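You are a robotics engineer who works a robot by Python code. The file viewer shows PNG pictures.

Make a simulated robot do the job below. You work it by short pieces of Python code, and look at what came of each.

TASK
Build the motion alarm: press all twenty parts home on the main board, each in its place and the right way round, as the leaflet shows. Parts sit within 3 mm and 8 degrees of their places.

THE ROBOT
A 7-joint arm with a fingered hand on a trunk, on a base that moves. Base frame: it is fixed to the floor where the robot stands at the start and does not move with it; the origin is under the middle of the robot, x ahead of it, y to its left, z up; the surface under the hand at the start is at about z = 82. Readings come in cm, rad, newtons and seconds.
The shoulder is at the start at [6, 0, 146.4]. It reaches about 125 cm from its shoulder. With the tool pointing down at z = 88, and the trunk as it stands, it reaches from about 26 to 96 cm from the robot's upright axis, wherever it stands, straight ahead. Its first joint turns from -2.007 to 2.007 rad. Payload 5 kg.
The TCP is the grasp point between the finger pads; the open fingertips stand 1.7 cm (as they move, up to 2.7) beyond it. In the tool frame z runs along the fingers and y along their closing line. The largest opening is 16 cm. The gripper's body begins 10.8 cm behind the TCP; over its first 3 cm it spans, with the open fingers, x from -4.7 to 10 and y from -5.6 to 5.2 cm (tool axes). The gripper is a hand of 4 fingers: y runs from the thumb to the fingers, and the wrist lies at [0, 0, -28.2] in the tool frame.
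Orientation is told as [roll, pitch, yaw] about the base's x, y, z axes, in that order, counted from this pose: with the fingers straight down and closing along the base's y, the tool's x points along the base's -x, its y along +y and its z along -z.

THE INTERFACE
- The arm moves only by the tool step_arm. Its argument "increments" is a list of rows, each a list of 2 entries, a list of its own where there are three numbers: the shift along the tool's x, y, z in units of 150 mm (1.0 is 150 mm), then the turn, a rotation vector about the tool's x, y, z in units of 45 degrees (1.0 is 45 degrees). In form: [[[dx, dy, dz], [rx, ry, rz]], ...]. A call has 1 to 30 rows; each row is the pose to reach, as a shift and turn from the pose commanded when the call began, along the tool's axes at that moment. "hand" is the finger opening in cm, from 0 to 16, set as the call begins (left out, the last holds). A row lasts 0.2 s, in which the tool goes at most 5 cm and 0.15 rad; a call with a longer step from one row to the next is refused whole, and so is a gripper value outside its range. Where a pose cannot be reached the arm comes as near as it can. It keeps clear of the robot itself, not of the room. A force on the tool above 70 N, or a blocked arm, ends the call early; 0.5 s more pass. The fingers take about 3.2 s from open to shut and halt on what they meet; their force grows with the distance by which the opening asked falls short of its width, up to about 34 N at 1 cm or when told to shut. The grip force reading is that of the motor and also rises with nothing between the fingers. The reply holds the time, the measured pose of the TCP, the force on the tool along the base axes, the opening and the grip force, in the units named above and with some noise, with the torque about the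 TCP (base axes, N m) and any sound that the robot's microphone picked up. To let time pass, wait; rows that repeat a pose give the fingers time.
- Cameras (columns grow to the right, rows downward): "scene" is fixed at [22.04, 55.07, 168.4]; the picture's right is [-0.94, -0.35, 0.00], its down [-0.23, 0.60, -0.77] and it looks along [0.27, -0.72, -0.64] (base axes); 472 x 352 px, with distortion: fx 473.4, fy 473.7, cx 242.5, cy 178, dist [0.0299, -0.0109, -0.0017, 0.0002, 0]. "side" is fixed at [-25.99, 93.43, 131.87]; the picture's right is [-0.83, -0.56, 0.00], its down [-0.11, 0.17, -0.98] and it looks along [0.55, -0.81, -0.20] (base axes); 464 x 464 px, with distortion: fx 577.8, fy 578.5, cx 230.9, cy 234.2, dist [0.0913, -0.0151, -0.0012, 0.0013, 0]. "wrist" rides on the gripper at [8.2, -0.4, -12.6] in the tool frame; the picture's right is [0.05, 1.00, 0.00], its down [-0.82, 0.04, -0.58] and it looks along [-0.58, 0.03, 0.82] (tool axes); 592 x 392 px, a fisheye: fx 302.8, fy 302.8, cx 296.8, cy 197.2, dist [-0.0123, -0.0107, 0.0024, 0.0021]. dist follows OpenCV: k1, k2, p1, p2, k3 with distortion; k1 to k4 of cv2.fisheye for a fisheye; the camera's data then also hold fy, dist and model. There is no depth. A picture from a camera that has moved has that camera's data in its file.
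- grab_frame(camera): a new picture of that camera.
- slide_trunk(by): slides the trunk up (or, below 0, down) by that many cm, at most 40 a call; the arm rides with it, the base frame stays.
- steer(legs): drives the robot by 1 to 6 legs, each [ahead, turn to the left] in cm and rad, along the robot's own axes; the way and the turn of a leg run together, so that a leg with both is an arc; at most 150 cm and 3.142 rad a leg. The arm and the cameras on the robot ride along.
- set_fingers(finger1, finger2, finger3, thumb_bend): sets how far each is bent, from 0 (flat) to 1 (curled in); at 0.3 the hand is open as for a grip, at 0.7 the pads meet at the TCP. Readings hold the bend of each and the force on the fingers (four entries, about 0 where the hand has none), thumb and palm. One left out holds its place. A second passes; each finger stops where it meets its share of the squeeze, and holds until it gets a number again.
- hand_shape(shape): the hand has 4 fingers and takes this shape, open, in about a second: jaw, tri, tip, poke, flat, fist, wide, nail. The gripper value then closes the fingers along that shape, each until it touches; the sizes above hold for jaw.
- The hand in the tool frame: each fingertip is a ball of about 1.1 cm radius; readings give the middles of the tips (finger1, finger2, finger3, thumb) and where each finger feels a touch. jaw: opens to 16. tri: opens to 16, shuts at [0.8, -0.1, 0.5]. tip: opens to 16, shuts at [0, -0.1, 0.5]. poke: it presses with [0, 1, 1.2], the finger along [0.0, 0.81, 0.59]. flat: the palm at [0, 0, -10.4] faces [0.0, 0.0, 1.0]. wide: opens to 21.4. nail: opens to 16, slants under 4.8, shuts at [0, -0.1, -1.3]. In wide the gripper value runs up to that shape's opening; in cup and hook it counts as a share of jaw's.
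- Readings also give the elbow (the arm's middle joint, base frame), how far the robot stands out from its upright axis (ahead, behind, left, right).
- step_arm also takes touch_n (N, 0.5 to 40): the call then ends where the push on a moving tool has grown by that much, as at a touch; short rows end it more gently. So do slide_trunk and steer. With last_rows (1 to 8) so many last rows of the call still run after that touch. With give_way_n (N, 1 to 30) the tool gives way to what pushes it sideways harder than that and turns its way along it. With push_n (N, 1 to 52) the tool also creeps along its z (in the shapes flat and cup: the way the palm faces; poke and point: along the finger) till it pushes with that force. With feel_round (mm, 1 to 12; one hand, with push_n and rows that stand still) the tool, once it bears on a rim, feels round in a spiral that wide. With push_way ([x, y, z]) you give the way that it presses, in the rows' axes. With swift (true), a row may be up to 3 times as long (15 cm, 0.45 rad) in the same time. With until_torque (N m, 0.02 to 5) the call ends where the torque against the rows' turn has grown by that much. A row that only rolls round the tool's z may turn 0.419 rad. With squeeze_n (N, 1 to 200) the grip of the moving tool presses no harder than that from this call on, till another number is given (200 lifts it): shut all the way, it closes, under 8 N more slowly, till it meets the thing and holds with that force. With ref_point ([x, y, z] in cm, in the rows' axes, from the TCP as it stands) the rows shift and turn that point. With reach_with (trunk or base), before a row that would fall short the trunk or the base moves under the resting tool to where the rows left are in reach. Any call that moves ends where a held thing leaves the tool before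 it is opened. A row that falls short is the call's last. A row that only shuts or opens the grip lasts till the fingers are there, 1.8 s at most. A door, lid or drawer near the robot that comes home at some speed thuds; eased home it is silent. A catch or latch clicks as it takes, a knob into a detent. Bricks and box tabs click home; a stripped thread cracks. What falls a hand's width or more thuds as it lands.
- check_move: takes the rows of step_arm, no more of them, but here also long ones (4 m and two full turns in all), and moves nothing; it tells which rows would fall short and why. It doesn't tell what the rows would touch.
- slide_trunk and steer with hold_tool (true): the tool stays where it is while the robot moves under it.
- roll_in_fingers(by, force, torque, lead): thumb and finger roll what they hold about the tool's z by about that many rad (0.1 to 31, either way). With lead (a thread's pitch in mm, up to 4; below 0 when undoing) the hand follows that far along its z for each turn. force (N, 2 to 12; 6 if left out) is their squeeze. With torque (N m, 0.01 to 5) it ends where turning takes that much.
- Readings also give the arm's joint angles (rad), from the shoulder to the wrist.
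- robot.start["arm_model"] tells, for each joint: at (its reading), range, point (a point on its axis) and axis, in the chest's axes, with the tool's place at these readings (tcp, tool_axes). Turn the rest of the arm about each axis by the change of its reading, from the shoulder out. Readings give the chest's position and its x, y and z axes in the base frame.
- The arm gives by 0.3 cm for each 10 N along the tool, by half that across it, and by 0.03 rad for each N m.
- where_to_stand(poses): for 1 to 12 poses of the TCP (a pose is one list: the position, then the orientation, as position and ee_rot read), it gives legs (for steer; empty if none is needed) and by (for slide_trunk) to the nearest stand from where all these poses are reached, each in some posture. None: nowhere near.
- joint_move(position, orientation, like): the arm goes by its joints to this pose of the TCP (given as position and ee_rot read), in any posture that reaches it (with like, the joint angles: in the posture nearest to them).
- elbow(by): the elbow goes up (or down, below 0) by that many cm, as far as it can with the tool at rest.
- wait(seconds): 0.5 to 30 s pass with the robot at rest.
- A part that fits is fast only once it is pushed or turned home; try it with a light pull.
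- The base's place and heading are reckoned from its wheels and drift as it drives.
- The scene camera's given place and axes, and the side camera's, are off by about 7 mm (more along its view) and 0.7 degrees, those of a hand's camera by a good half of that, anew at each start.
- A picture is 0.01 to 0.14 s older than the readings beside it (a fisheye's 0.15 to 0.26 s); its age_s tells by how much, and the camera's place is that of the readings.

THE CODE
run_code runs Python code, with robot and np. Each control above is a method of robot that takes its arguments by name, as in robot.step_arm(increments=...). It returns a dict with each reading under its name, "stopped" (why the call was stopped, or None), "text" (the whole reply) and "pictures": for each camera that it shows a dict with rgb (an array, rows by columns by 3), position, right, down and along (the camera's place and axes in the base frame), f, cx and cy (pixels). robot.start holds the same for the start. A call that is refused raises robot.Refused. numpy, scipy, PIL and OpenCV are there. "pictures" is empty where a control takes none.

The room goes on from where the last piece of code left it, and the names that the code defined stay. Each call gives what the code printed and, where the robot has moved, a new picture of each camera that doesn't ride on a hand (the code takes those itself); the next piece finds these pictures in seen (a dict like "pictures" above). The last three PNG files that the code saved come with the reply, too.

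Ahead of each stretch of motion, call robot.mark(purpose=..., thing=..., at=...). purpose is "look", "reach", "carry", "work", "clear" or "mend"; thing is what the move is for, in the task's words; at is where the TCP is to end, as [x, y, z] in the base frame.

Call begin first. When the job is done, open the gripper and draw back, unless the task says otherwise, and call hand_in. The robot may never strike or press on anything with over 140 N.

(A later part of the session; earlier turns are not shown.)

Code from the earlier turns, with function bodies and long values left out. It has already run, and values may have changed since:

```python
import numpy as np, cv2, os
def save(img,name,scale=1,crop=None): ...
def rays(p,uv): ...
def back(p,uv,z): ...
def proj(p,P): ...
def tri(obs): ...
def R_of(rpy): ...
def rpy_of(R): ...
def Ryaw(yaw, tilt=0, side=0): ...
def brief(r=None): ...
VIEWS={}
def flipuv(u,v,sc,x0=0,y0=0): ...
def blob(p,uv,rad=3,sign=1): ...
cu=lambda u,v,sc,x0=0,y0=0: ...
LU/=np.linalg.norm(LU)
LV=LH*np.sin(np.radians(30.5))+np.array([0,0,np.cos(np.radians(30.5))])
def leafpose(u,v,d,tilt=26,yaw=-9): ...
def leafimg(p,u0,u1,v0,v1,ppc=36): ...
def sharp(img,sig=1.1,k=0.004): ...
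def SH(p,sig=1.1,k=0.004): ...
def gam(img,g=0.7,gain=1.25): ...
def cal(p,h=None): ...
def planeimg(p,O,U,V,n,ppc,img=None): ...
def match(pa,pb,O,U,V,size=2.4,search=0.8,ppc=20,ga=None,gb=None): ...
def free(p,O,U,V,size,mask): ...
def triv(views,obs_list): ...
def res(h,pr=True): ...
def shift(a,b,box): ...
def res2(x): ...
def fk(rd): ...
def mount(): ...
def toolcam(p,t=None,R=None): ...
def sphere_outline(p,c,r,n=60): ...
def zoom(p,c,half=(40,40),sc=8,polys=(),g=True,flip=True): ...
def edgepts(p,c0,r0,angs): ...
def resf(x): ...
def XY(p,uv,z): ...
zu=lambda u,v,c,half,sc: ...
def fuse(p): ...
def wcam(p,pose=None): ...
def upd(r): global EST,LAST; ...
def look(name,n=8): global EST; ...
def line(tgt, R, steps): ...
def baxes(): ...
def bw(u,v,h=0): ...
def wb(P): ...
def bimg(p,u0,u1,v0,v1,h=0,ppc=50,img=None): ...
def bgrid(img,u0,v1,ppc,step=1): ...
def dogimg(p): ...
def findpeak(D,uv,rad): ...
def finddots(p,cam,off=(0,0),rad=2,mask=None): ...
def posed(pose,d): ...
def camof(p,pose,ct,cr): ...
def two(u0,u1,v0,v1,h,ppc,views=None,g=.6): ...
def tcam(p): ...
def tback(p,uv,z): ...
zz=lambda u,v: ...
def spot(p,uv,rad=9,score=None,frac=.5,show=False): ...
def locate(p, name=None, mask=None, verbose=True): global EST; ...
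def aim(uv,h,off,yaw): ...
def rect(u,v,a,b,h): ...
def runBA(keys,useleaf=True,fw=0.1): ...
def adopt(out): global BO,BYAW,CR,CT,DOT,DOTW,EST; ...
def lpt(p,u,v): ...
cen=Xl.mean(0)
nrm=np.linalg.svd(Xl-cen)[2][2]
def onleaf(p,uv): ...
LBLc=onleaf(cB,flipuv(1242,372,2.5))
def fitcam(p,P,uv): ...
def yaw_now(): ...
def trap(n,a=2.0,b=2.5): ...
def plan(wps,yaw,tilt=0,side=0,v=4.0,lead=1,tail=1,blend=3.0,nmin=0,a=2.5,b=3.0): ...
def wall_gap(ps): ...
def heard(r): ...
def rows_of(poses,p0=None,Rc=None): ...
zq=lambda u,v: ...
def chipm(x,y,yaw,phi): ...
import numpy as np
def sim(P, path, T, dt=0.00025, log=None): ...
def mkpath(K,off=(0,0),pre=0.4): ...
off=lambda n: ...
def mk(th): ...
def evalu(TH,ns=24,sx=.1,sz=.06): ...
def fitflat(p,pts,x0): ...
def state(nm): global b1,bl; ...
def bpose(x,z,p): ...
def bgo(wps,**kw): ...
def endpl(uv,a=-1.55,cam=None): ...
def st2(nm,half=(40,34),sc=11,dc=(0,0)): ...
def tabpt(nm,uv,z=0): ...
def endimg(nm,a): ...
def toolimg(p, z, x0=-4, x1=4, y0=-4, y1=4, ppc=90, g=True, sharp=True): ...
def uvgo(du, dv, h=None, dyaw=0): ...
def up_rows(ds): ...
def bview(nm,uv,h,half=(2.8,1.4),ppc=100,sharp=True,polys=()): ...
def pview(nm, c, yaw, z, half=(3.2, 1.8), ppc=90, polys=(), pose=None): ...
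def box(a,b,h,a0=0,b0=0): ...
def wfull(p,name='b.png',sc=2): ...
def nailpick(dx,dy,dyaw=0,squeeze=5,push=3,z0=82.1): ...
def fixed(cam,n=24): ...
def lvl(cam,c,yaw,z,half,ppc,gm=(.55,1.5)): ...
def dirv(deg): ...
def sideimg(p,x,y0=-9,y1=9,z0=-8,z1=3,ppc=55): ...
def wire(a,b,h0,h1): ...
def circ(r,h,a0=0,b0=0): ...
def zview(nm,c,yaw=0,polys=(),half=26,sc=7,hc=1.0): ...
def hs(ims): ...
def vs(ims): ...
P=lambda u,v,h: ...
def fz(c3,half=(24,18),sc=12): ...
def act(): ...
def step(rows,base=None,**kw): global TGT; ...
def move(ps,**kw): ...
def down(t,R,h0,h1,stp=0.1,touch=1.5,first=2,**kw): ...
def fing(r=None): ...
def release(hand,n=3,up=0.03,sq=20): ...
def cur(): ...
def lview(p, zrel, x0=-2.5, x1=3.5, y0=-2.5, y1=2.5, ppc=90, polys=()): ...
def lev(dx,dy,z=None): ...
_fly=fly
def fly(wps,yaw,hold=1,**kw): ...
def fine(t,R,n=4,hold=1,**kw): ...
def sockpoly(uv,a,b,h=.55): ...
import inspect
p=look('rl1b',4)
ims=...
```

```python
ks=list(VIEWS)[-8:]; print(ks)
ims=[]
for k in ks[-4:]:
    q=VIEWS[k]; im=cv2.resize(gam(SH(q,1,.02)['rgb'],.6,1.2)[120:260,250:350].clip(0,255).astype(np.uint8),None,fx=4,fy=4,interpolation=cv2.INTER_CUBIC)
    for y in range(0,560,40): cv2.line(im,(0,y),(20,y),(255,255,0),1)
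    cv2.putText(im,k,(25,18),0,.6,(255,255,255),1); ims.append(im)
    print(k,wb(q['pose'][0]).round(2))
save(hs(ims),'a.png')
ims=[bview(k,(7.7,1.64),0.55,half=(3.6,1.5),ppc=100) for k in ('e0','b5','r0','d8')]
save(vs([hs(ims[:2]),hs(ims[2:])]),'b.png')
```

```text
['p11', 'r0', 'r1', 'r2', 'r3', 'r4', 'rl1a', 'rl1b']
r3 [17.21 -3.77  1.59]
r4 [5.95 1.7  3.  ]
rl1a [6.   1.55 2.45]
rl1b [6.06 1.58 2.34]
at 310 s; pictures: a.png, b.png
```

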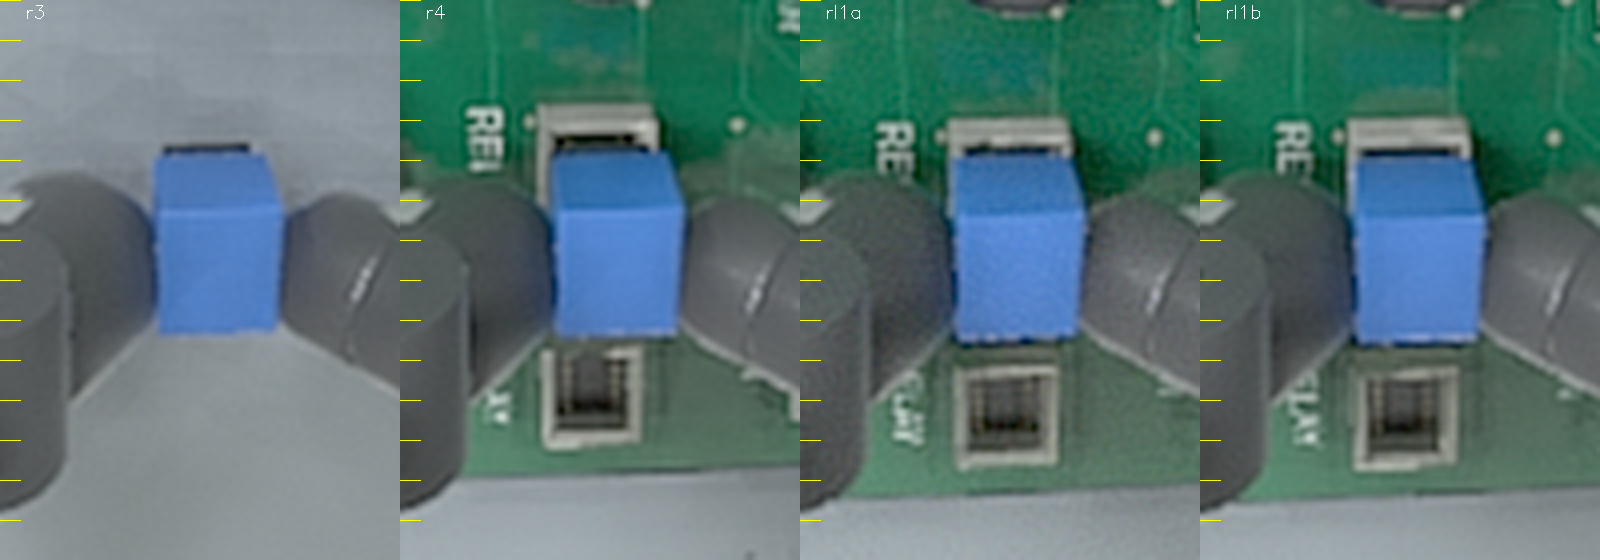

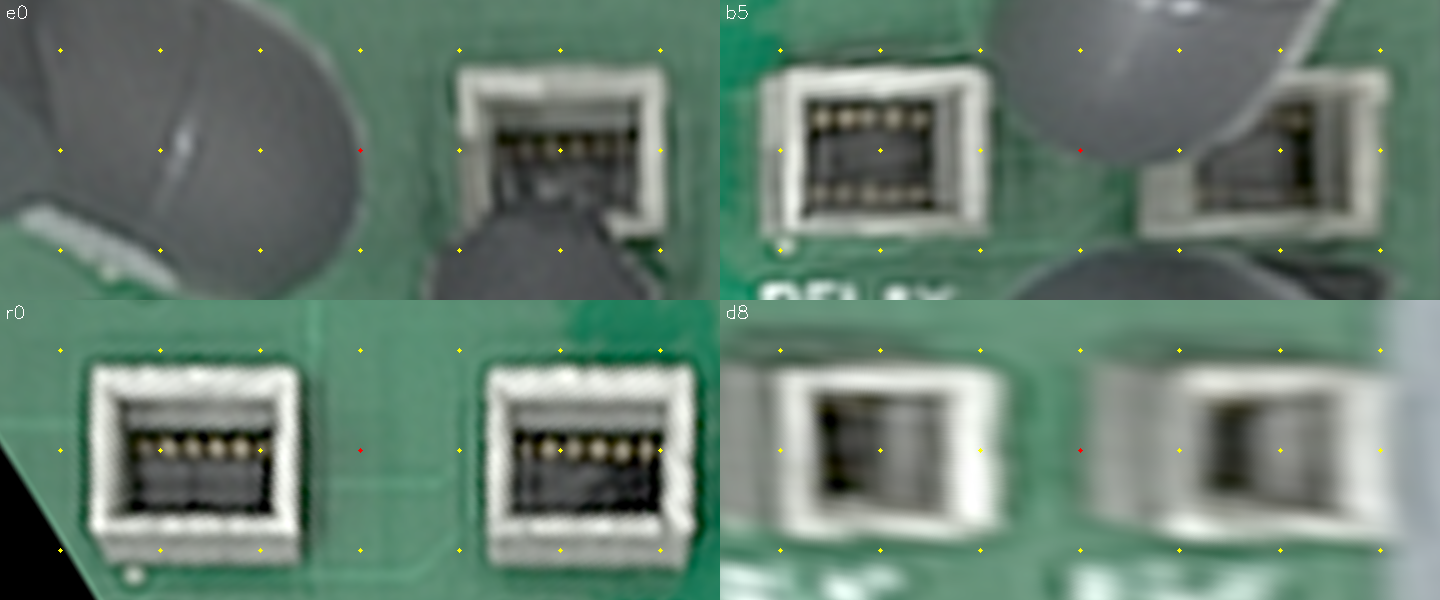

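```python
r=step([[[0,0,0],[0,0,0]]]*5,push_n=7)
brief(); fing()
p=look('rl1c',4); locate(p)
def cmp(ks,box=(250,120,350,260),f=4):
    ims=[]
    for k in ks:
        q=VIEWS[k]; im=cv2.resize(gam(SH(q,1,.02)['rgb'],.6,1.2)[box[1]:box[3],box[0]:box[2]].clip(0,255).astype(np.uint8),None,fx=f,fy=f,interpolation=cv2.INTER_CUBIC)
        for y in range(0,im.shape[0],40): cv2.line(im,(0,y),(20,y),(255,255,0),1)
        cv2.putText(im,k,(25,18),0,.6,(255,255,255),1); ims.append(im)
    return hs(ims)
save(cmp(['r4','rl1b','rl1c']),'a.png')
```

```text
t 311.7 pos [48.56, -14.58, 85.52] rpy [   3.6   -0.3 -107.2] F [-1.6, 0.4, 7.0] T [0.03, 0.08, 0.02] w 1.17 g 2.8 stop None
[[3.02, 11.05, -0.53], [-0.05, 1.58, 0.58], [-3.02, 11.17, -0.52], [0.01, -1.67, 0.27]] [0.0, 1.5, 0.0, 0.1, 6.4, 0.0] [None, [0.04, 0.79, 0.49], None, [0.14, -1.74, 1.47]]
located with 25 dots, err 0.09 shift [ 0.09  0.09 -0.05] [ 0.0011 -0.0037  0.0002] tcp uvh [5.95 1.62 1.78] rpy [ 3.7600e+00 -1.0000e-01 -1.0716e+02]
at 312 s; pictures: scene, side, a.png
```

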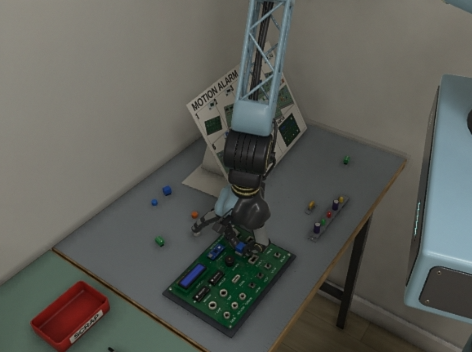

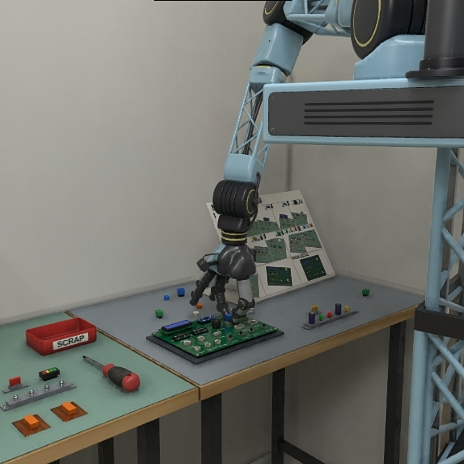

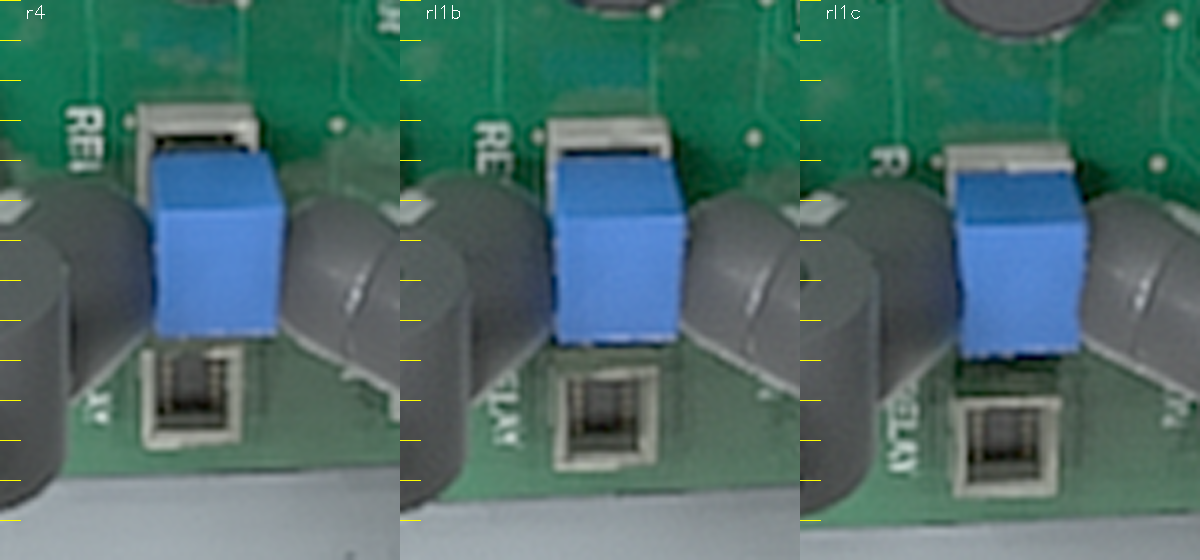

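```python
print(r['text'])
ims=[bview('rl1c',(5.76,1.64),h,half=(2.2,1.5),ppc=110) for h in (0.55,2.05,2.2,2.35)]
save(vs([hs(ims[:2]),hs(ims[2:])]),'a.png')
```

```text
clock: 311.7
position: [48.56, -14.58, 85.52]
ee_rot: [0.062, -0.006, -1.871]
ft_force: [-1.6, 0.4, 7.0]
mean force: [-0.06, -0.64, 1.74]
ft_torque: [0.03, 0.08, 0.02]
gripper_width: 1.17
grasp_force: 2.8
shape: tip
bend: [0.13, 0.68, 0.12, 0.67]
finger forces: [0.0, 1.5, 0.0, 0.1, 6.4, 0.0]
fingertips: [[3.02, 11.05, -0.53], [-0.05, 1.58, 0.58], [-3.02, 11.17, -0.52], [0.01, -1.67, 0.27]]
touch: [-, [0.04, 0.79, 0.49], -, [0.14, -1.74, 1.47]]
joint angles: [0.747, 1.304, 0.393, 2.124, 0.855, -0.482, -1.155]
elbow: [43.06, -32.01, 156.05]
joints allow a turn about the tool's z of: [3.142, -4.712]
trunk travel left (down, up): [-82.2, 16.8]
robot x, y, heading: [0.03, -0.16, 0.001]
stands out: [61.7, 31.0, 35.0, 41.7]
chest position: [-0.1, -0.06, 146.63]
chest axes: [[1.0, 0.0, 0.0002], [0.0, 1.0, 0.0], [-0.0002, 0.0, 1.0]]
at 312 s; pictures: a.png
```

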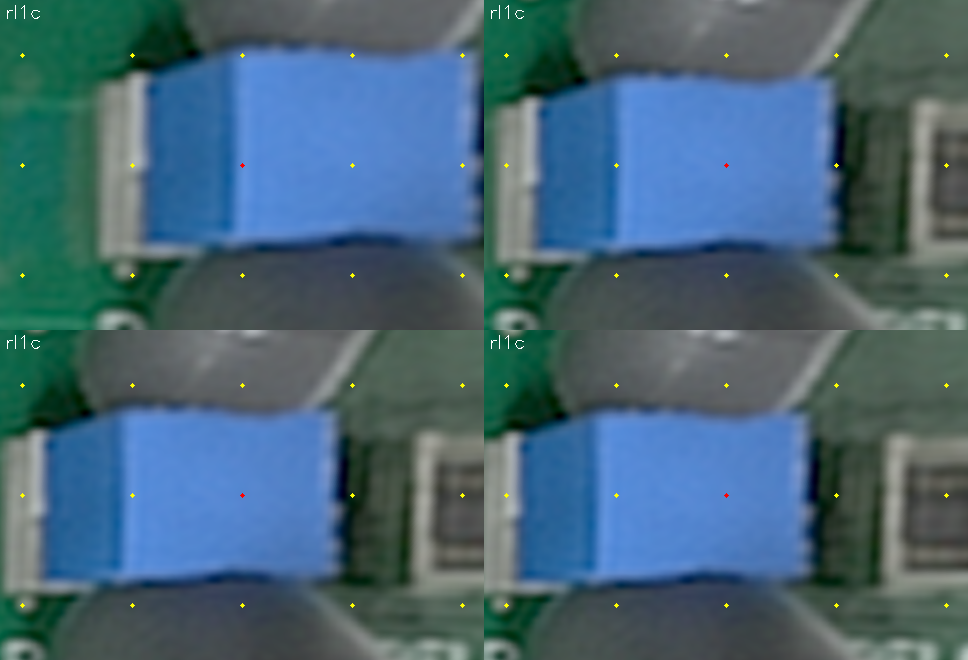

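```python
p0,R0=cur(); print(wb(p0).round(2))
top=p0+np.array([0,0,2.4])
robot.mark(purpose="work", thing="first relay", at=[float(x) for x in p0+np.array([0,0,1.7])])
r=release(2.1,n=2,up=0.25)
r=fine(top,R0,n=3,hold=0); brief(); fing()
r=step(up_rows([0,0,-0.1,-0.2,-0.35,-0.5,-0.65,-0.8,-0.95,-1.1,-1.25]),hand=0.1,touch_n=9); brief(); fing()
p=look('rl1d',4); locate(p); save(cmp(['rl1c','rl1d']),'a.png')
```

```text
[5.95 1.62 1.78]
t 312.5 pos [48.49, -14.46, 85.47] rpy [ 3.700e+00 -1.000e-01 -1.072e+02] F [0.5, -0.3, -0.4] T [0.01, 0.02, 0.01] w 1.46 g 0.1 stop None
[[3.01, 11.23, -0.43], [0.02, 1.63, 0.52], [-3.02, 11.17, -0.52], [-0.03, -1.74, 0.27]] [0.1, 0.1, 0.0, 0.1, 0.6, 0.1] [None, None, None, [0.15, -1.95, 1.65]]
Traceback (most recent call last):
  File "code178", line 5, in <module>
    r=fine(top,R0,n=3,hold=0); brief(); fing()
  File "code167", line 32, in fine
    return move([(p0+(t-p0)*x,Rot.from_rotvec(rv*x).as_matrix()@Rc) for x in f],**kw)
  File "code153", line 20, in move
    ch,ps=ps[:30],ps[30:]; r=step(rows_of(ch,*base),base,**kw); base=ch[-1]
                             ~~~~^^^^^^^^^^^^^^^^^^^^^^^^^^^^^
  File "code153", line 14, in step
    b=base or cur(); r=upd(_step(increments=rows,**kw)); d,w=rows[-1]
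                           ~~~~~^^^^^^^^^^^^^^^^^^^^^^
Refused: row 1 steps farther than a row can; nothing moved
at 313 s; pictures: scene, side
```

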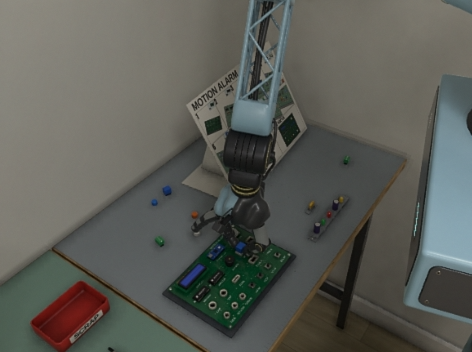

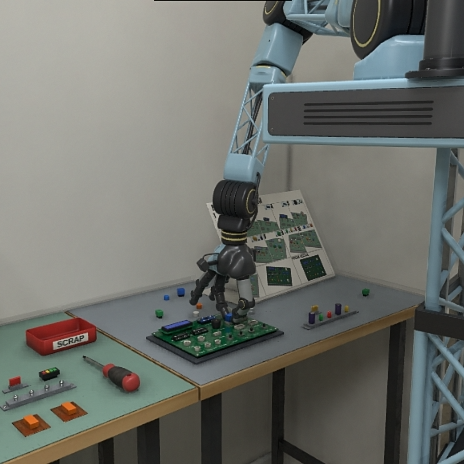

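```python
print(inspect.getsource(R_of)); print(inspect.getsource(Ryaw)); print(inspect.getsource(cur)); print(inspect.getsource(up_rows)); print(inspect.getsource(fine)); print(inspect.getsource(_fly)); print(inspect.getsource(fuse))
import dis,types
used=set()
def names(co):
    for i in dis.get_instructions(co):
        if i.opname in('LOAD_GLOBAL',): used.add(i.argval)
    for c in co.co_consts:
        if isinstance(c,types.CodeType): names(c)
for k,v in list(globals().items()):
    if isinstance(v,types.FunctionType) and v.__globals__ is globals(): names(v.__code__)
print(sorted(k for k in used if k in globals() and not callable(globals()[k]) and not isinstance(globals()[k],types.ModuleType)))
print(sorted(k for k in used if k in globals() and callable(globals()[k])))
```

```text
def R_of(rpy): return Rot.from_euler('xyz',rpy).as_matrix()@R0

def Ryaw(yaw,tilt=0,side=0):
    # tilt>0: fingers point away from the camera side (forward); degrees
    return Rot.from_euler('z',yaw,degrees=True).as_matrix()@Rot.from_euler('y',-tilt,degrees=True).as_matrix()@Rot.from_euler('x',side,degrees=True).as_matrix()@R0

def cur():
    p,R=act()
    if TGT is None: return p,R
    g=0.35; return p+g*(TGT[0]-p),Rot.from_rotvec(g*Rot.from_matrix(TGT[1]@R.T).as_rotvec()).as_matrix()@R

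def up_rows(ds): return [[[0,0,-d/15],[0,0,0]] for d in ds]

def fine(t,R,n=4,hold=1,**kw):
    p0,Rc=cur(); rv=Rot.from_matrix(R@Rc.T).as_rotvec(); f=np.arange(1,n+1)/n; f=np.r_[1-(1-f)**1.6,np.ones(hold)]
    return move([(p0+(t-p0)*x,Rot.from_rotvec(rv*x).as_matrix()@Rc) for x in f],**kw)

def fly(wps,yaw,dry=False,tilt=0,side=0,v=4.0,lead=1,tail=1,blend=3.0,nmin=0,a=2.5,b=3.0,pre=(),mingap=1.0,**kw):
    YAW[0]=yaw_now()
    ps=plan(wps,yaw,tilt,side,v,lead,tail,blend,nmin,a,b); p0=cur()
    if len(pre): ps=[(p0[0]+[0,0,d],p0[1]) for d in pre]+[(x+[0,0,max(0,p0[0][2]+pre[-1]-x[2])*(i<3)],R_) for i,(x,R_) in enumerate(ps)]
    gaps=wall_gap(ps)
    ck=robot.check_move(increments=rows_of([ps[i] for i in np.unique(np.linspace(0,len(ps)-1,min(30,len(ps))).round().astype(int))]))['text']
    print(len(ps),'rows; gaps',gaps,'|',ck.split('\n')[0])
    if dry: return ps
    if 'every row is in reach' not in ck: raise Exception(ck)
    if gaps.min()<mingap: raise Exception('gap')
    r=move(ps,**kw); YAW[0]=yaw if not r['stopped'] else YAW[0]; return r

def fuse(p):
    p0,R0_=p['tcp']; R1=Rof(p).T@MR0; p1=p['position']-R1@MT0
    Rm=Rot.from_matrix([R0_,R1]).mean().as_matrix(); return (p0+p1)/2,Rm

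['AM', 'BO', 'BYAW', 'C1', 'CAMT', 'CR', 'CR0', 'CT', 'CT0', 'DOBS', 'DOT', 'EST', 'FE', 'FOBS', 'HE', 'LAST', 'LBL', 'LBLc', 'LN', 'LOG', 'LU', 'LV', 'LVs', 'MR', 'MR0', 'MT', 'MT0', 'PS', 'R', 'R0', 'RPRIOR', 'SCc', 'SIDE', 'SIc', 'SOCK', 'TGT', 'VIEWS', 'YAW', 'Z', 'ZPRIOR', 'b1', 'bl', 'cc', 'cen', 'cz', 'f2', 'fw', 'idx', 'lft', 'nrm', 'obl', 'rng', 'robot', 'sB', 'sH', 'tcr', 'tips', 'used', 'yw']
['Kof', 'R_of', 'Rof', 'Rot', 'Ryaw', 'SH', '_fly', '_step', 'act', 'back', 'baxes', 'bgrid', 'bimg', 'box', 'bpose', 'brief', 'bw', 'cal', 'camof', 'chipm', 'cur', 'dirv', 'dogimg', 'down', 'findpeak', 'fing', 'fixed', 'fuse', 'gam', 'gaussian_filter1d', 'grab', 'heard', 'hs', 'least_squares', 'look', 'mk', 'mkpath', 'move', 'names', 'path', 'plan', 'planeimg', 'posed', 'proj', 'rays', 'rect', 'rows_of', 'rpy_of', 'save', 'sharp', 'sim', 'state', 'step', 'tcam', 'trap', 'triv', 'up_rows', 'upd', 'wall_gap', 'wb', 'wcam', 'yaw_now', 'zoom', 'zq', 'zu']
at 313 s; pictures: none, as the robot has not moved
```

```python
R0=np.diag([-1.,1,-1]); TGT=None
pa,Ra=cur(); print(pa,np.degrees(rpy_of(Ra)).round(1))
r=step(up_rows([0.15,0.5,1.4,2.2,2.5]),hand=2.1); brief(); fing()
r=step(up_rows([0,0,-0.1,-0.2,-0.35,-0.5,-0.65,-0.8,-0.95,-1.1,-1.25]),hand=0.1,touch_n=9); brief(); fing()
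p=look('rl1d',4); locate(p); save(cmp(['rl1c','rl1d']),'a.png')
```

```text
[ 48.49 -14.46  85.47] [ 3.700e+00 -1.000e-01 -1.072e+02]
t 314.1 pos [48.39, -14.48, 88.06] rpy [ 3.700e+00 -1.000e-01 -1.072e+02] F [0.5, -0.3, 0.1] T [-0.01, 0.01, 0.01] w 2.17 g 0.0 stop None
[[3.01, 12.39, -1.49], [0.03, 2.11, 0.54], [-3.09, 12.45, -1.48], [-0.05, -2.32, 0.42]] [0.0, 0.1, 0.0, 0.1, 0.0, 0.0] None
>>> heard: snap
t 317.3 pos [48.43, -14.58, 87.49] rpy [ 3.800e+00 -1.000e-01 -1.072e+02] F [0.1, -1.1, 1.0] T [-0.01, -0.02, 0.01] w 0.02 g 20.5 stop stopped in row 10: the force on the tool changed by as much as was asked; the commanded pose now lies on the row's line, as far along as the tool got
[[3.02, 9.42, 0.4], [-0.05, 0.56, 0.64], [-3.03, 9.47, 0.38], [-0.03, -1.14, 0.44]] [0.1, 0.0, 0.0, 0.0, 0.1, 0.0] None
located with 25 dots, err 0.1 shift [ 0.06  0.1  -0.01] [ 0.0001 -0.0013  0.0006] tcp uvh [5.97 1.5  3.75] rpy [ 3.8600e+00 -2.0000e-02 -1.0716e+02]
at 317 s; pictures: scene, side, a.png
```

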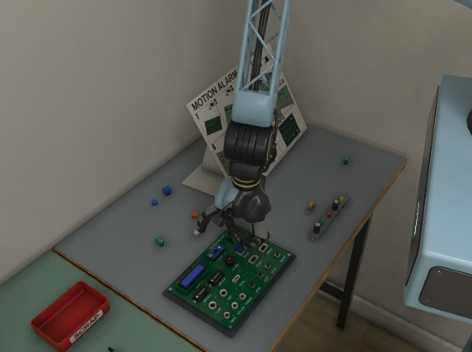

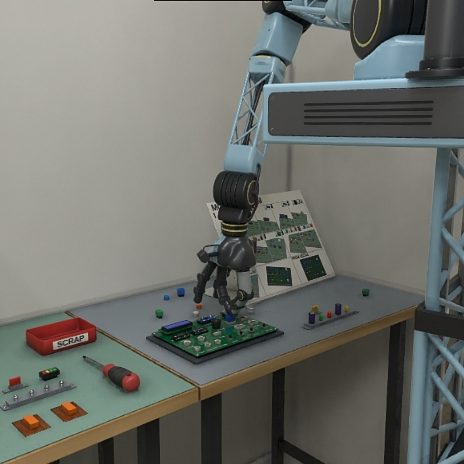

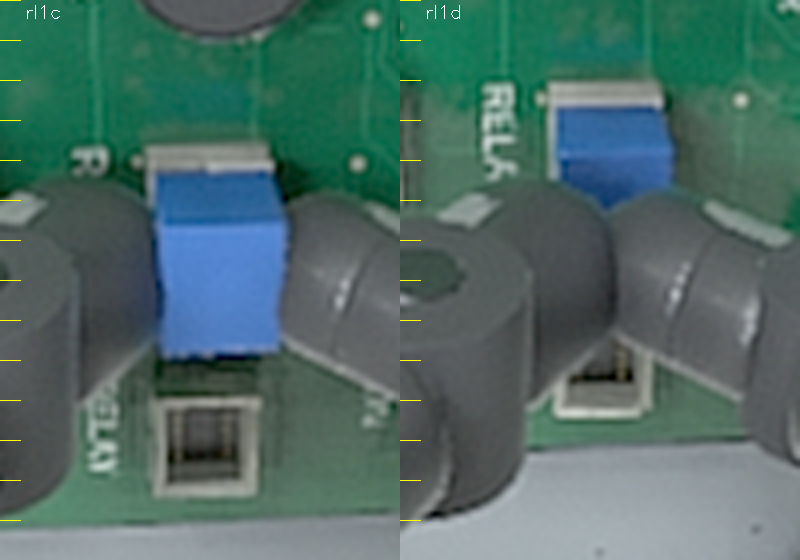

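```python
def sees(c,margin=15):
    out=[]
    for k,q in VIEWS.items():
        if 'pose' not in q: continue
        try:
            cam=wcam(q); uv=proj(cam,np.array([c],float))[0]
        except Exception as e: continue
        d=np.array(c)-cam['position']
        if margin<uv[0]<592-margin and margin<uv[1]<392-margin and np.hypot(uv[0]-297,uv[1]-197)<305: out.append((k,int(np.linalg.norm(d)),tuple(uv.round().astype(int).tolist())))
    return sorted(out,key=lambda x:x[1])
print(sees([75,-28.3,83])[:30])
```

```text
[('y0', 25, (554, 91)), ('c2_down', 31, (518, 306)), ('c2_grip', 31, (518, 306)), ('c2_b', 32, (515, 299)), ('x2', 33, (468, 329)), ('x3', 33, (475, 316)), ('m6', 33, (535, 290)), ('c2_a', 34, (476, 277)), ('c2_over', 34, (526, 244)), ('c2_fell', 34, (526, 245)), ('poke', 34, (526, 246)), ('roll7', 34, (441, 341)), ('roll9', 34, (438, 324)), ('roll10', 34, (438, 322)), ('roll15', 34, (439, 328)), ('w4', 34, (467, 325)), ('w5', 34, (464, 325)), ('w5b', 34, (464, 325)), ('w6', 34, (465, 323)), ('x1', 34, (468, 324)), ('k8', 34, (532, 278)), ('k9', 34, (533, 279)), ('k10', 34, (534, 281)), ('m3', 34, (530, 275)), ('m4', 34, (525, 281)), ('m5', 34, (526, 281)), ('roll2', 35, (437, 346)), ('roll4', 35, (432, 347)), ('roll11', 35, (438, 322)), ('roll12', 35, (441, 322))]
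at 317 s; pictures: none, as the robot has not moved
```

```python
print([s for s in sees([75,-28.3,83])][30:])
def boxp(a,b,h,h0=0): 
    top=[(-a/2,-b/2,h),(a/2,-b/2,h),(a/2,b/2,h),(-a/2,b/2,h),(-a/2,-b/2,h)]
    return [top,[(x,y,h0) for x,y,_ in top]]
ims=[pview(k,(75.0,-28.3),-40,83.93,half=(2.6,2.2),ppc=70,polys=boxp(1.9,1.5,2.05,0.55)) for k in ('y0','c2_b','k8','rl1d','r1','m6')]
save(vs([hs(ims[:3]),hs(ims[3:])]),'a.png')
```

```text
[('roll13', 35, (434, 316)), ('roll14', 35, (438, 330)), ('roll16', 35, (462, 328)), ('w1', 35, (462, 328)), ('w2', 35, (460, 331)), ('w3', 35, (464, 325)), ('k7', 35, (530, 272)), ('m0', 35, (500, 290)), ('m1', 35, (504, 303)), ('m2', 35, (504, 302)), ('roll1', 36, (432, 348)), ('roll3', 36, (425, 349)), ('roll6', 36, (432, 348)), ('roll8', 36, (428, 318)), ('w0', 36, (463, 328)), ('roll0', 37, (430, 338)), ('roll5', 37, (427, 344)), ('x4', 37, (459, 323)), ('r4', 37, (558, 217)), ('rl1a', 37, (562, 218)), ('rl1b', 37, (563, 218)), ('rl1c', 37, (565, 222)), ('b5', 38, (559, 227)), ('rl1d', 38, (556, 211)), ('e5', 39, (550, 246)), ('d8', 40, (495, 322)), ('d4', 41, (482, 331)), ('d5', 41, (485, 335)), ('d6', 41, (485, 336)), ('d7', 41, (485, 336)), ('e1', 42, (264, 372)), ('leafA', 43, (443, 121)), ('e0', 43, (269, 357)), ('e2', 43, (221, 367)), ('e4', 43, (221, 357)), ('y4', 44, (507, 327)), ('y5', 44, (508, 331)), ('y6', 44, (511, 334)), ('y7', 44, (511, 334)), ('y8', 44, (507, 326)), ('y9', 44, (509, 330)), ('y10', 44, (511, 329)), ('y11', 44, (509, 332)), ('e3', 45, (223, 370)), ('leafB', 50, (519, 172)), ('c1_lift', 51, (410, 377)), ('c1_jaw', 52, (412, 352)), ('start', 87, (64, 169))]
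at 317 s; pictures: a.png
```

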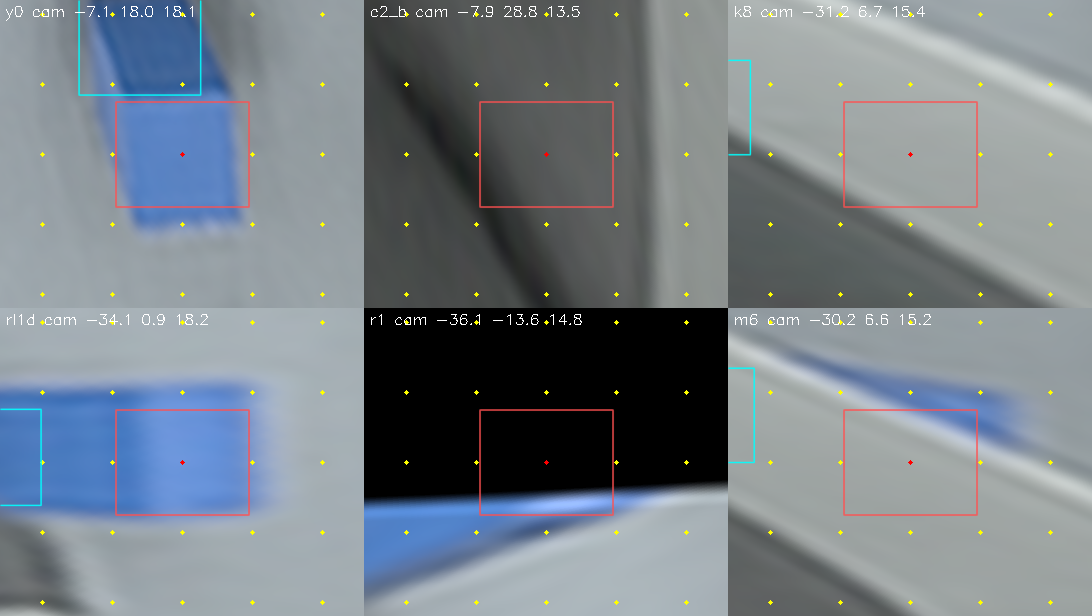

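```python
def rawz(k,c,half=20,f=10):
    q=VIEWS[k]; uv=proj(wcam(q),np.array([c],float))[0]
    if 'sh' not in q: q['sh']=gam(SH(q,1,.02)['rgb'].clip(0,255),.6,1.2).astype(np.float32)
    M=np.array([[f,0,(half-uv[0])*f],[0,f,(half-uv[1])*f]],float)
    im=cv2.warpAffine(q['sh'],M,(2*half*f,2*half*f),flags=cv2.INTER_CUBIC).clip(0,255).astype(np.uint8)
    im=np.ascontiguousarray(cv2.rotate(im,cv2.ROTATE_180)); cv2.putText(im,k,(5,18),0,.6,(255,255,255),1); return im
ks=['y0','rl1d','rl1c','b5','e0','e1','leafA','y4']
ims=[rawz(k,[75,-28.3,83],18,9) for k in ks]
save(vs([hs(ims[:4]),hs(ims[4:])]),'a.png')
ims=[pview(k,(75.0,-28.3),-125,83.93,half=(3.6,3),ppc=50,polys=boxp(1.9,1.5,2.05,0.55)) for k in ('y0','rl1d','b5','e0','leafA','y4')]
save(vs([hs(ims[:3]),hs(ims[3:])]),'b.png')
```

```text
at 317 s; pictures: a.png, b.png
```

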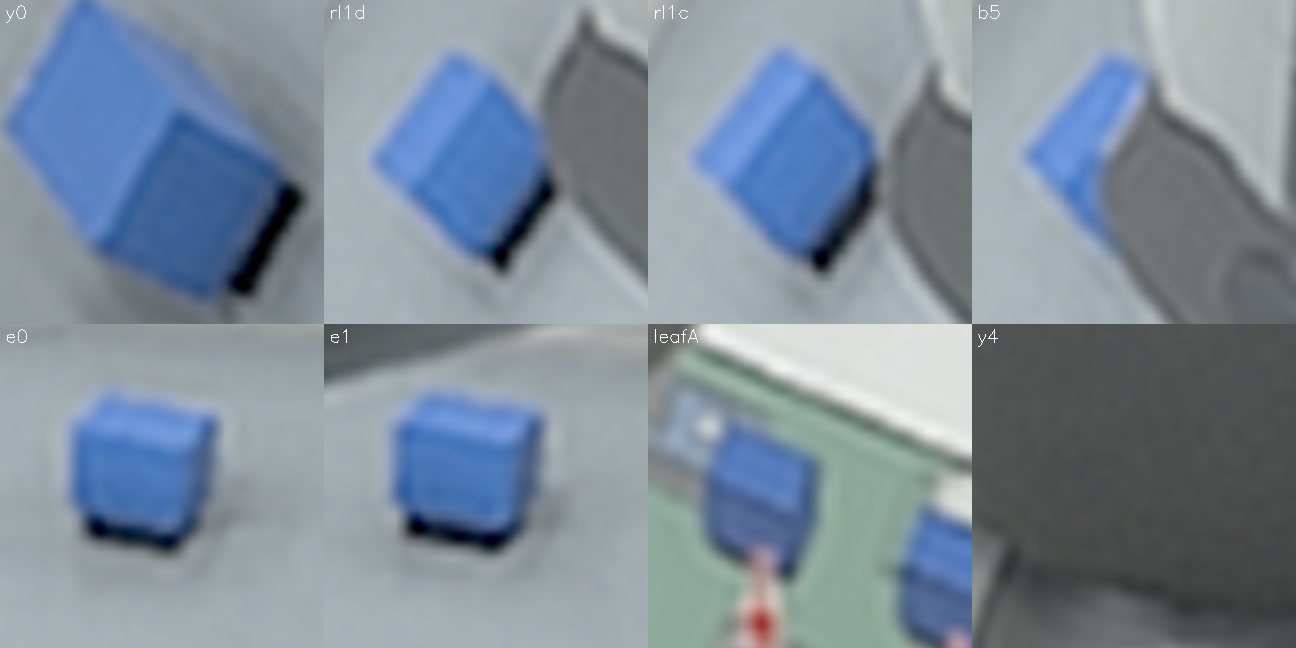

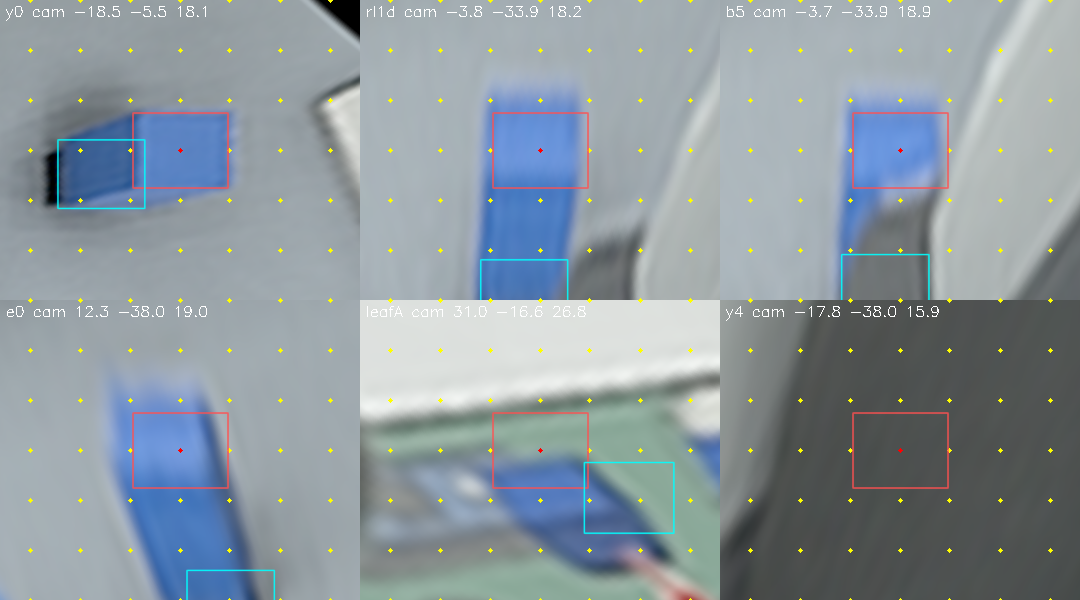

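```python
wfull(VIEWS['y0'],'a.png',2)
sc=fixed('scene'); save(gam(sc['rgb'],.7,1.2),'b.png',scale=4,crop=(120,40,340,260))
```

```text
at 317 s; pictures: a.png, b.png
```

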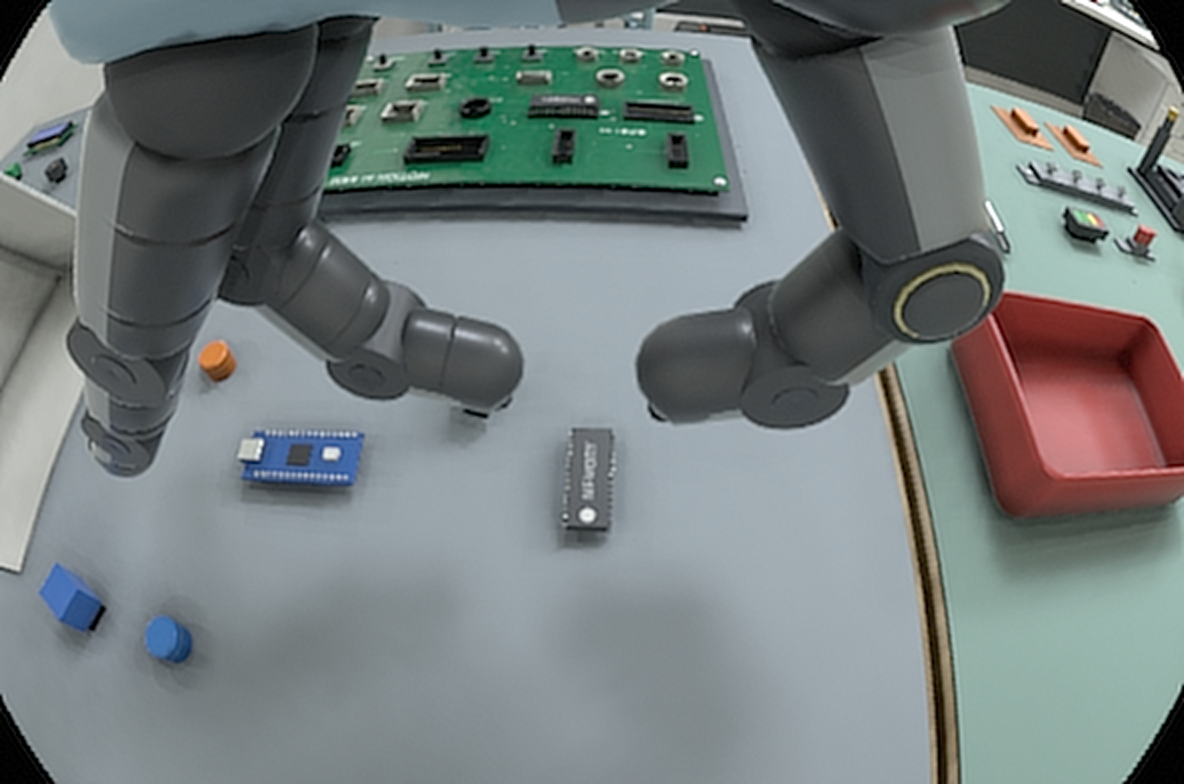

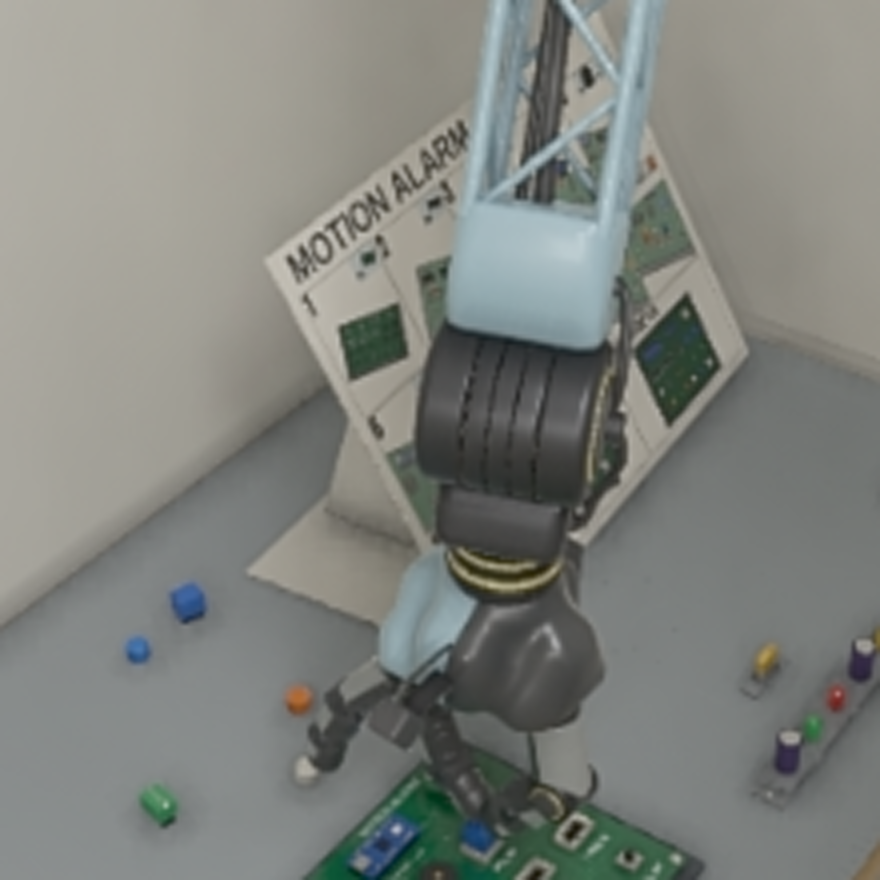

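```python
sd=fixed('side'); save(gam(sd['rgb'],.7,1.2),'a.png',scale=5,crop=(150,170,350,350))
print(cen,nrm,LU,LV,LBLc)
```

```text
[ 55.49571332 -54.68190103  91.03123812] [-0.85489163  0.14386791  0.49845996] [-0.15596257 -0.98776297  0.        ] [ 0.5013276  -0.07915699  0.86162916] [ 54.37403473 -31.02952039  82.2808217 ]
at 317 s; pictures: a.png
```

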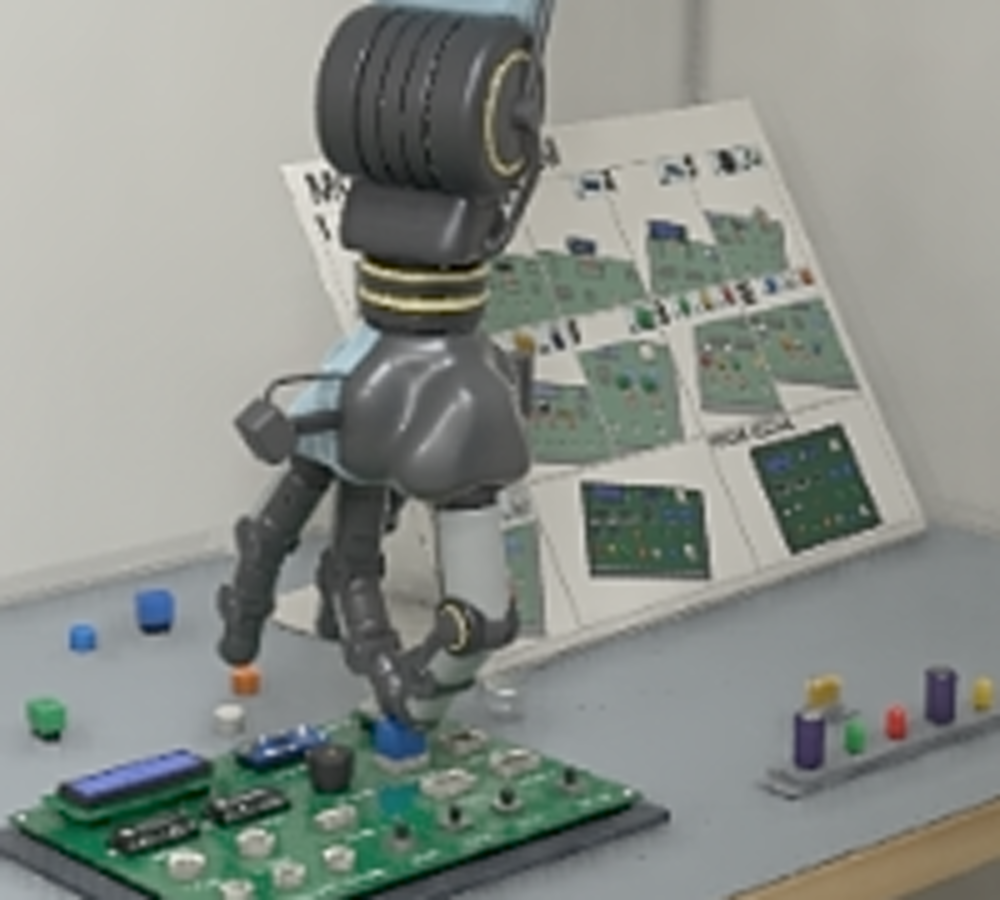

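```python
X_,e_=triv({'sc':sc,'sd':sd},[{'sc':(120+265/4-.5,40+260/4-.5),'sd':(150+280/5-.5,170+165/5-.5)}]); print(X_,e_)
print(back(sc,np.array([[120+247/4-.5,40+573/4-.5],[120+328/4-.5,40+510/4-.5],[120+415/4-.5,40+545/4-.5]]),82.1))
LCOR=X_[0]
# the brace's back edge: point seen at (350,425) in the x4 crop, taken in the brace's plane
ft=back(sc,np.array([[120+328/4-.5,40+510/4-.5]]),82.1)[0]; d_=rays(sc,np.array([[120+350/4-.5,40+425/4-.5]]))[0]; s_=((ft-sc['position'])@LU)/(d_@LU); print('brace edge',sc['position']+s_*d_)
for yw_ in (55,):
    ps=fly([cur()[0]+[0,0,4],[72,-16,91],[75,-27.5,87.5]],yw_,side=4,dry=True)
    print(len(ps))
    print(robot.check_move(increments=rows_of([ps[i] for i in np.unique(np.linspace(0,len(ps)-1,min(30,len(ps))).round().astype(int))]))['text'])
```

```text
[[ 68.87169131 -32.2840806  108.70218261]] {'sc': array([[ 0.43315174, -0.21133051]]), 'sd': array([[-0.39292983,  0.13710972]])}
[[ 73.29772017 -33.5960725   82.1       ]
 [ 70.9473619  -41.97150198  82.1       ]
 [ 63.56477449 -40.48623464  82.1       ]]
brace edge [ 68.60412025 -41.60151646  90.46338004]
23 rows; gaps [ 2.4 41.1 -6.4] | every row is in reach
23
every row is in reach
fingertips at the last pose, as now bent (base frame): [[65.6, -24.5, 87.7], [74.5, -27.1, 86.9], [68.9, -19.6, 87.7], [75.9, -28.1, 87.0]]
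at 317 s; pictures: scene, side
```

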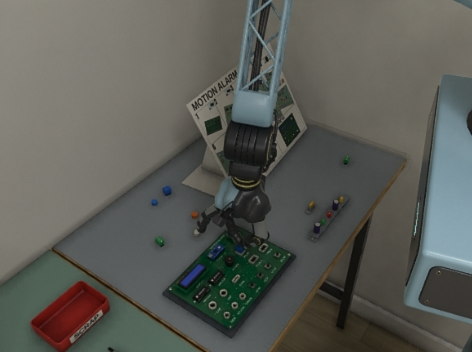

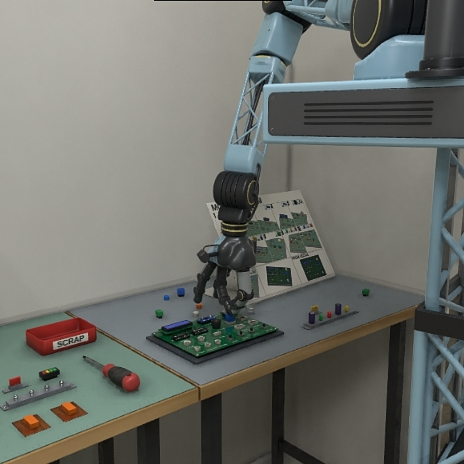

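```python
HP=np.array([[3,12.5,-1.5,1.1],[-3,12.5,-1.5,1.1],[3,9,-7,1.5],[-3,9,-7,1.5],[8.7,-.4,-12.6,2.0],[6.5,0,-16,1.2],[0,-5.5,-4,1.7],[0,-4.2,-9,1.7],[0,0,-13,6.0],[0,0,-21,4.2],[0,0,-28.2,5.6]])
LP=np.array([LBLc+a*41*LU+b*(LCOR-LBLc) for a in np.linspace(0,1,42) for b in np.linspace(0,1,31)]+[np.array([53.5,-40.0,82])*(1-a-b)+a*np.array([71,-42,82.])+b*np.array([65,-41.3,102]) for a in np.linspace(0,1,15) for b in np.linspace(0,1,15) if a+b<=1.001])
from scipy.spatial import cKDTree
LT=cKDTree(LP)
def wall_gap(ps):
    o=[]
    for p_,R_ in ps:
        W_=HP[:,:3]@R_.T+p_; rr=HP[:,3]
        o.append((((np.array([91.7,-1.3])-W_[:,:2])@[.970,-.245]-rr).min(),((W_[:,:2]-[16,-66.0])@[.245,.970]-rr).min(),(LT.query(W_)[0]-rr).min()))
    return np.min(o,0).round(1)
wp=[cur()[0]+[0,0,4],[64,-11,91.5],[76,-18,88.5],[75,-28.3,87.0]]
ps=fly(wp,55,side=4,dry=True,tail=5)
for q in ps[::2]: print(q[0].round(1),np.degrees(rpy_of(q[1])).round(0),wall_gap([q]))
print(wall_gap([(np.array([75,-28.3,84.1]),Ryaw(55,0,4))]))
```

```text
27 rows; gaps [ 2.1 40.4  3.8] | every row is in reach
[ 48.5 -14.5  87.9] [   4.   -0. -107.] [25.1 51.9  9.3]
[ 48.8 -14.4  90.6] [  4.  -0. -96.] [24.6 51.9 11.7]
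[ 52.  -13.7  91.5] [  4.  -0. -80.] [21.8 53.2 15.3]
[ 55.5 -12.9  91.5] [  4.  -0. -63.] [19.9 54.3 15.2]
[ 58.9 -12.2  91.5] [  4.  -0. -47.] [18.9 55.5 14.5]
[ 62.4 -11.4  91.5] [  4.  -0. -30.] [18.6 56.8 13.6]
[ 65.8 -12.1  91. ] [  4.  -0. -14.] [16.5 57.  12.6]
[ 68.8 -13.8  90.3] [ 4. -0.  3.] [12.9 56.1 11.6]
[ 71.7 -15.5  89.6] [ 4. -0. 19.] [ 9.2 54.8 10.4]
[ 74.6 -17.4  88.8] [ 4. -0. 36.] [ 5.5 52.1  7.1]
[ 75.7 -20.5  88.1] [ 4. -0. 52.] [ 3.4 48.3  5.2]
[ 75.4 -24.   87.6] [ 4.  0. 55.] [ 2.8 44.8  4.4]
[ 75.1 -27.1  87.2] [ 4.  0. 55.] [ 2.3 41.6  4.4]
[ 75.  -28.3  87. ] [ 4.  0. 55.] [ 2.1 40.4  3.8]
[ 2.1 40.4  3.4]
at 317 s; pictures: scene, side
```

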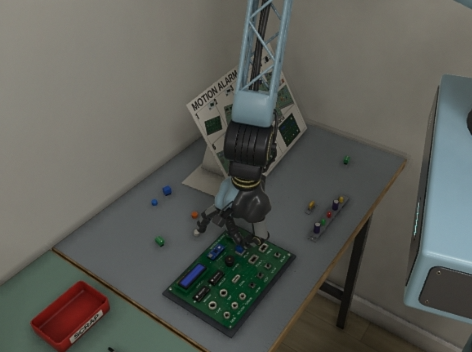

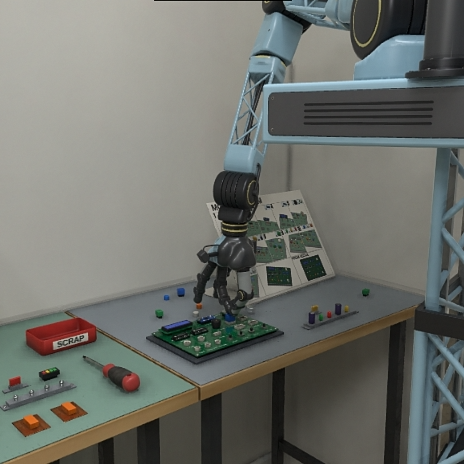

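```python
robot.mark(purpose="reach", thing="second relay", at=[75.0,-28.3,84.1])
r=fly(wp,55,side=3,tail=5,hand=3.2,squeeze_n=20); brief(); fing()
p=look('s1',8); wfull(p,'b.png')
save(hs([pview('s1',(75,-28.3),-125,83.93,half=(2.6,2.2),ppc=90,polys=boxp(1.9,1.5,2.05,.55)),lview(p,p['pose'][0][2]-83.93,-2.2,2.2,-2.5,2.5)]),'a.png')
print(p['pose'][0].round(2),np.degrees(rpy_of(p['pose'][1])).round(1))
```

```text
27 rows; gaps [ 2.6 40.5  3.6] | every row is in reach
t 323.1 pos [75.02, -28.19, 86.92] rpy [ 3.2  0.1 55.2] F [0.2, -0.2, 0.0] T [-0.01, -0.04, 0.0] w 3.07 g 0.0 stop None
t 323.1 pos [75.02, -28.19, 86.92] rpy [ 3.2  0.1 55.2] F [0.2, -0.2, 0.0] T [-0.01, -0.04, 0.0] w 3.07 g 0.0 stop None
[[3.02, 12.43, -1.39], [0.02, 2.63, 0.55], [-3.02, 12.29, -1.29], [-0.05, -2.91, 0.4]] [0.0, 0.1, 0.0, 0.0, 0.1, 0.1] None
[ 75.   -28.15  86.94] [ 3.2  0.1 55.1]
at 323 s; pictures: scene, side, b.png, a.png
```

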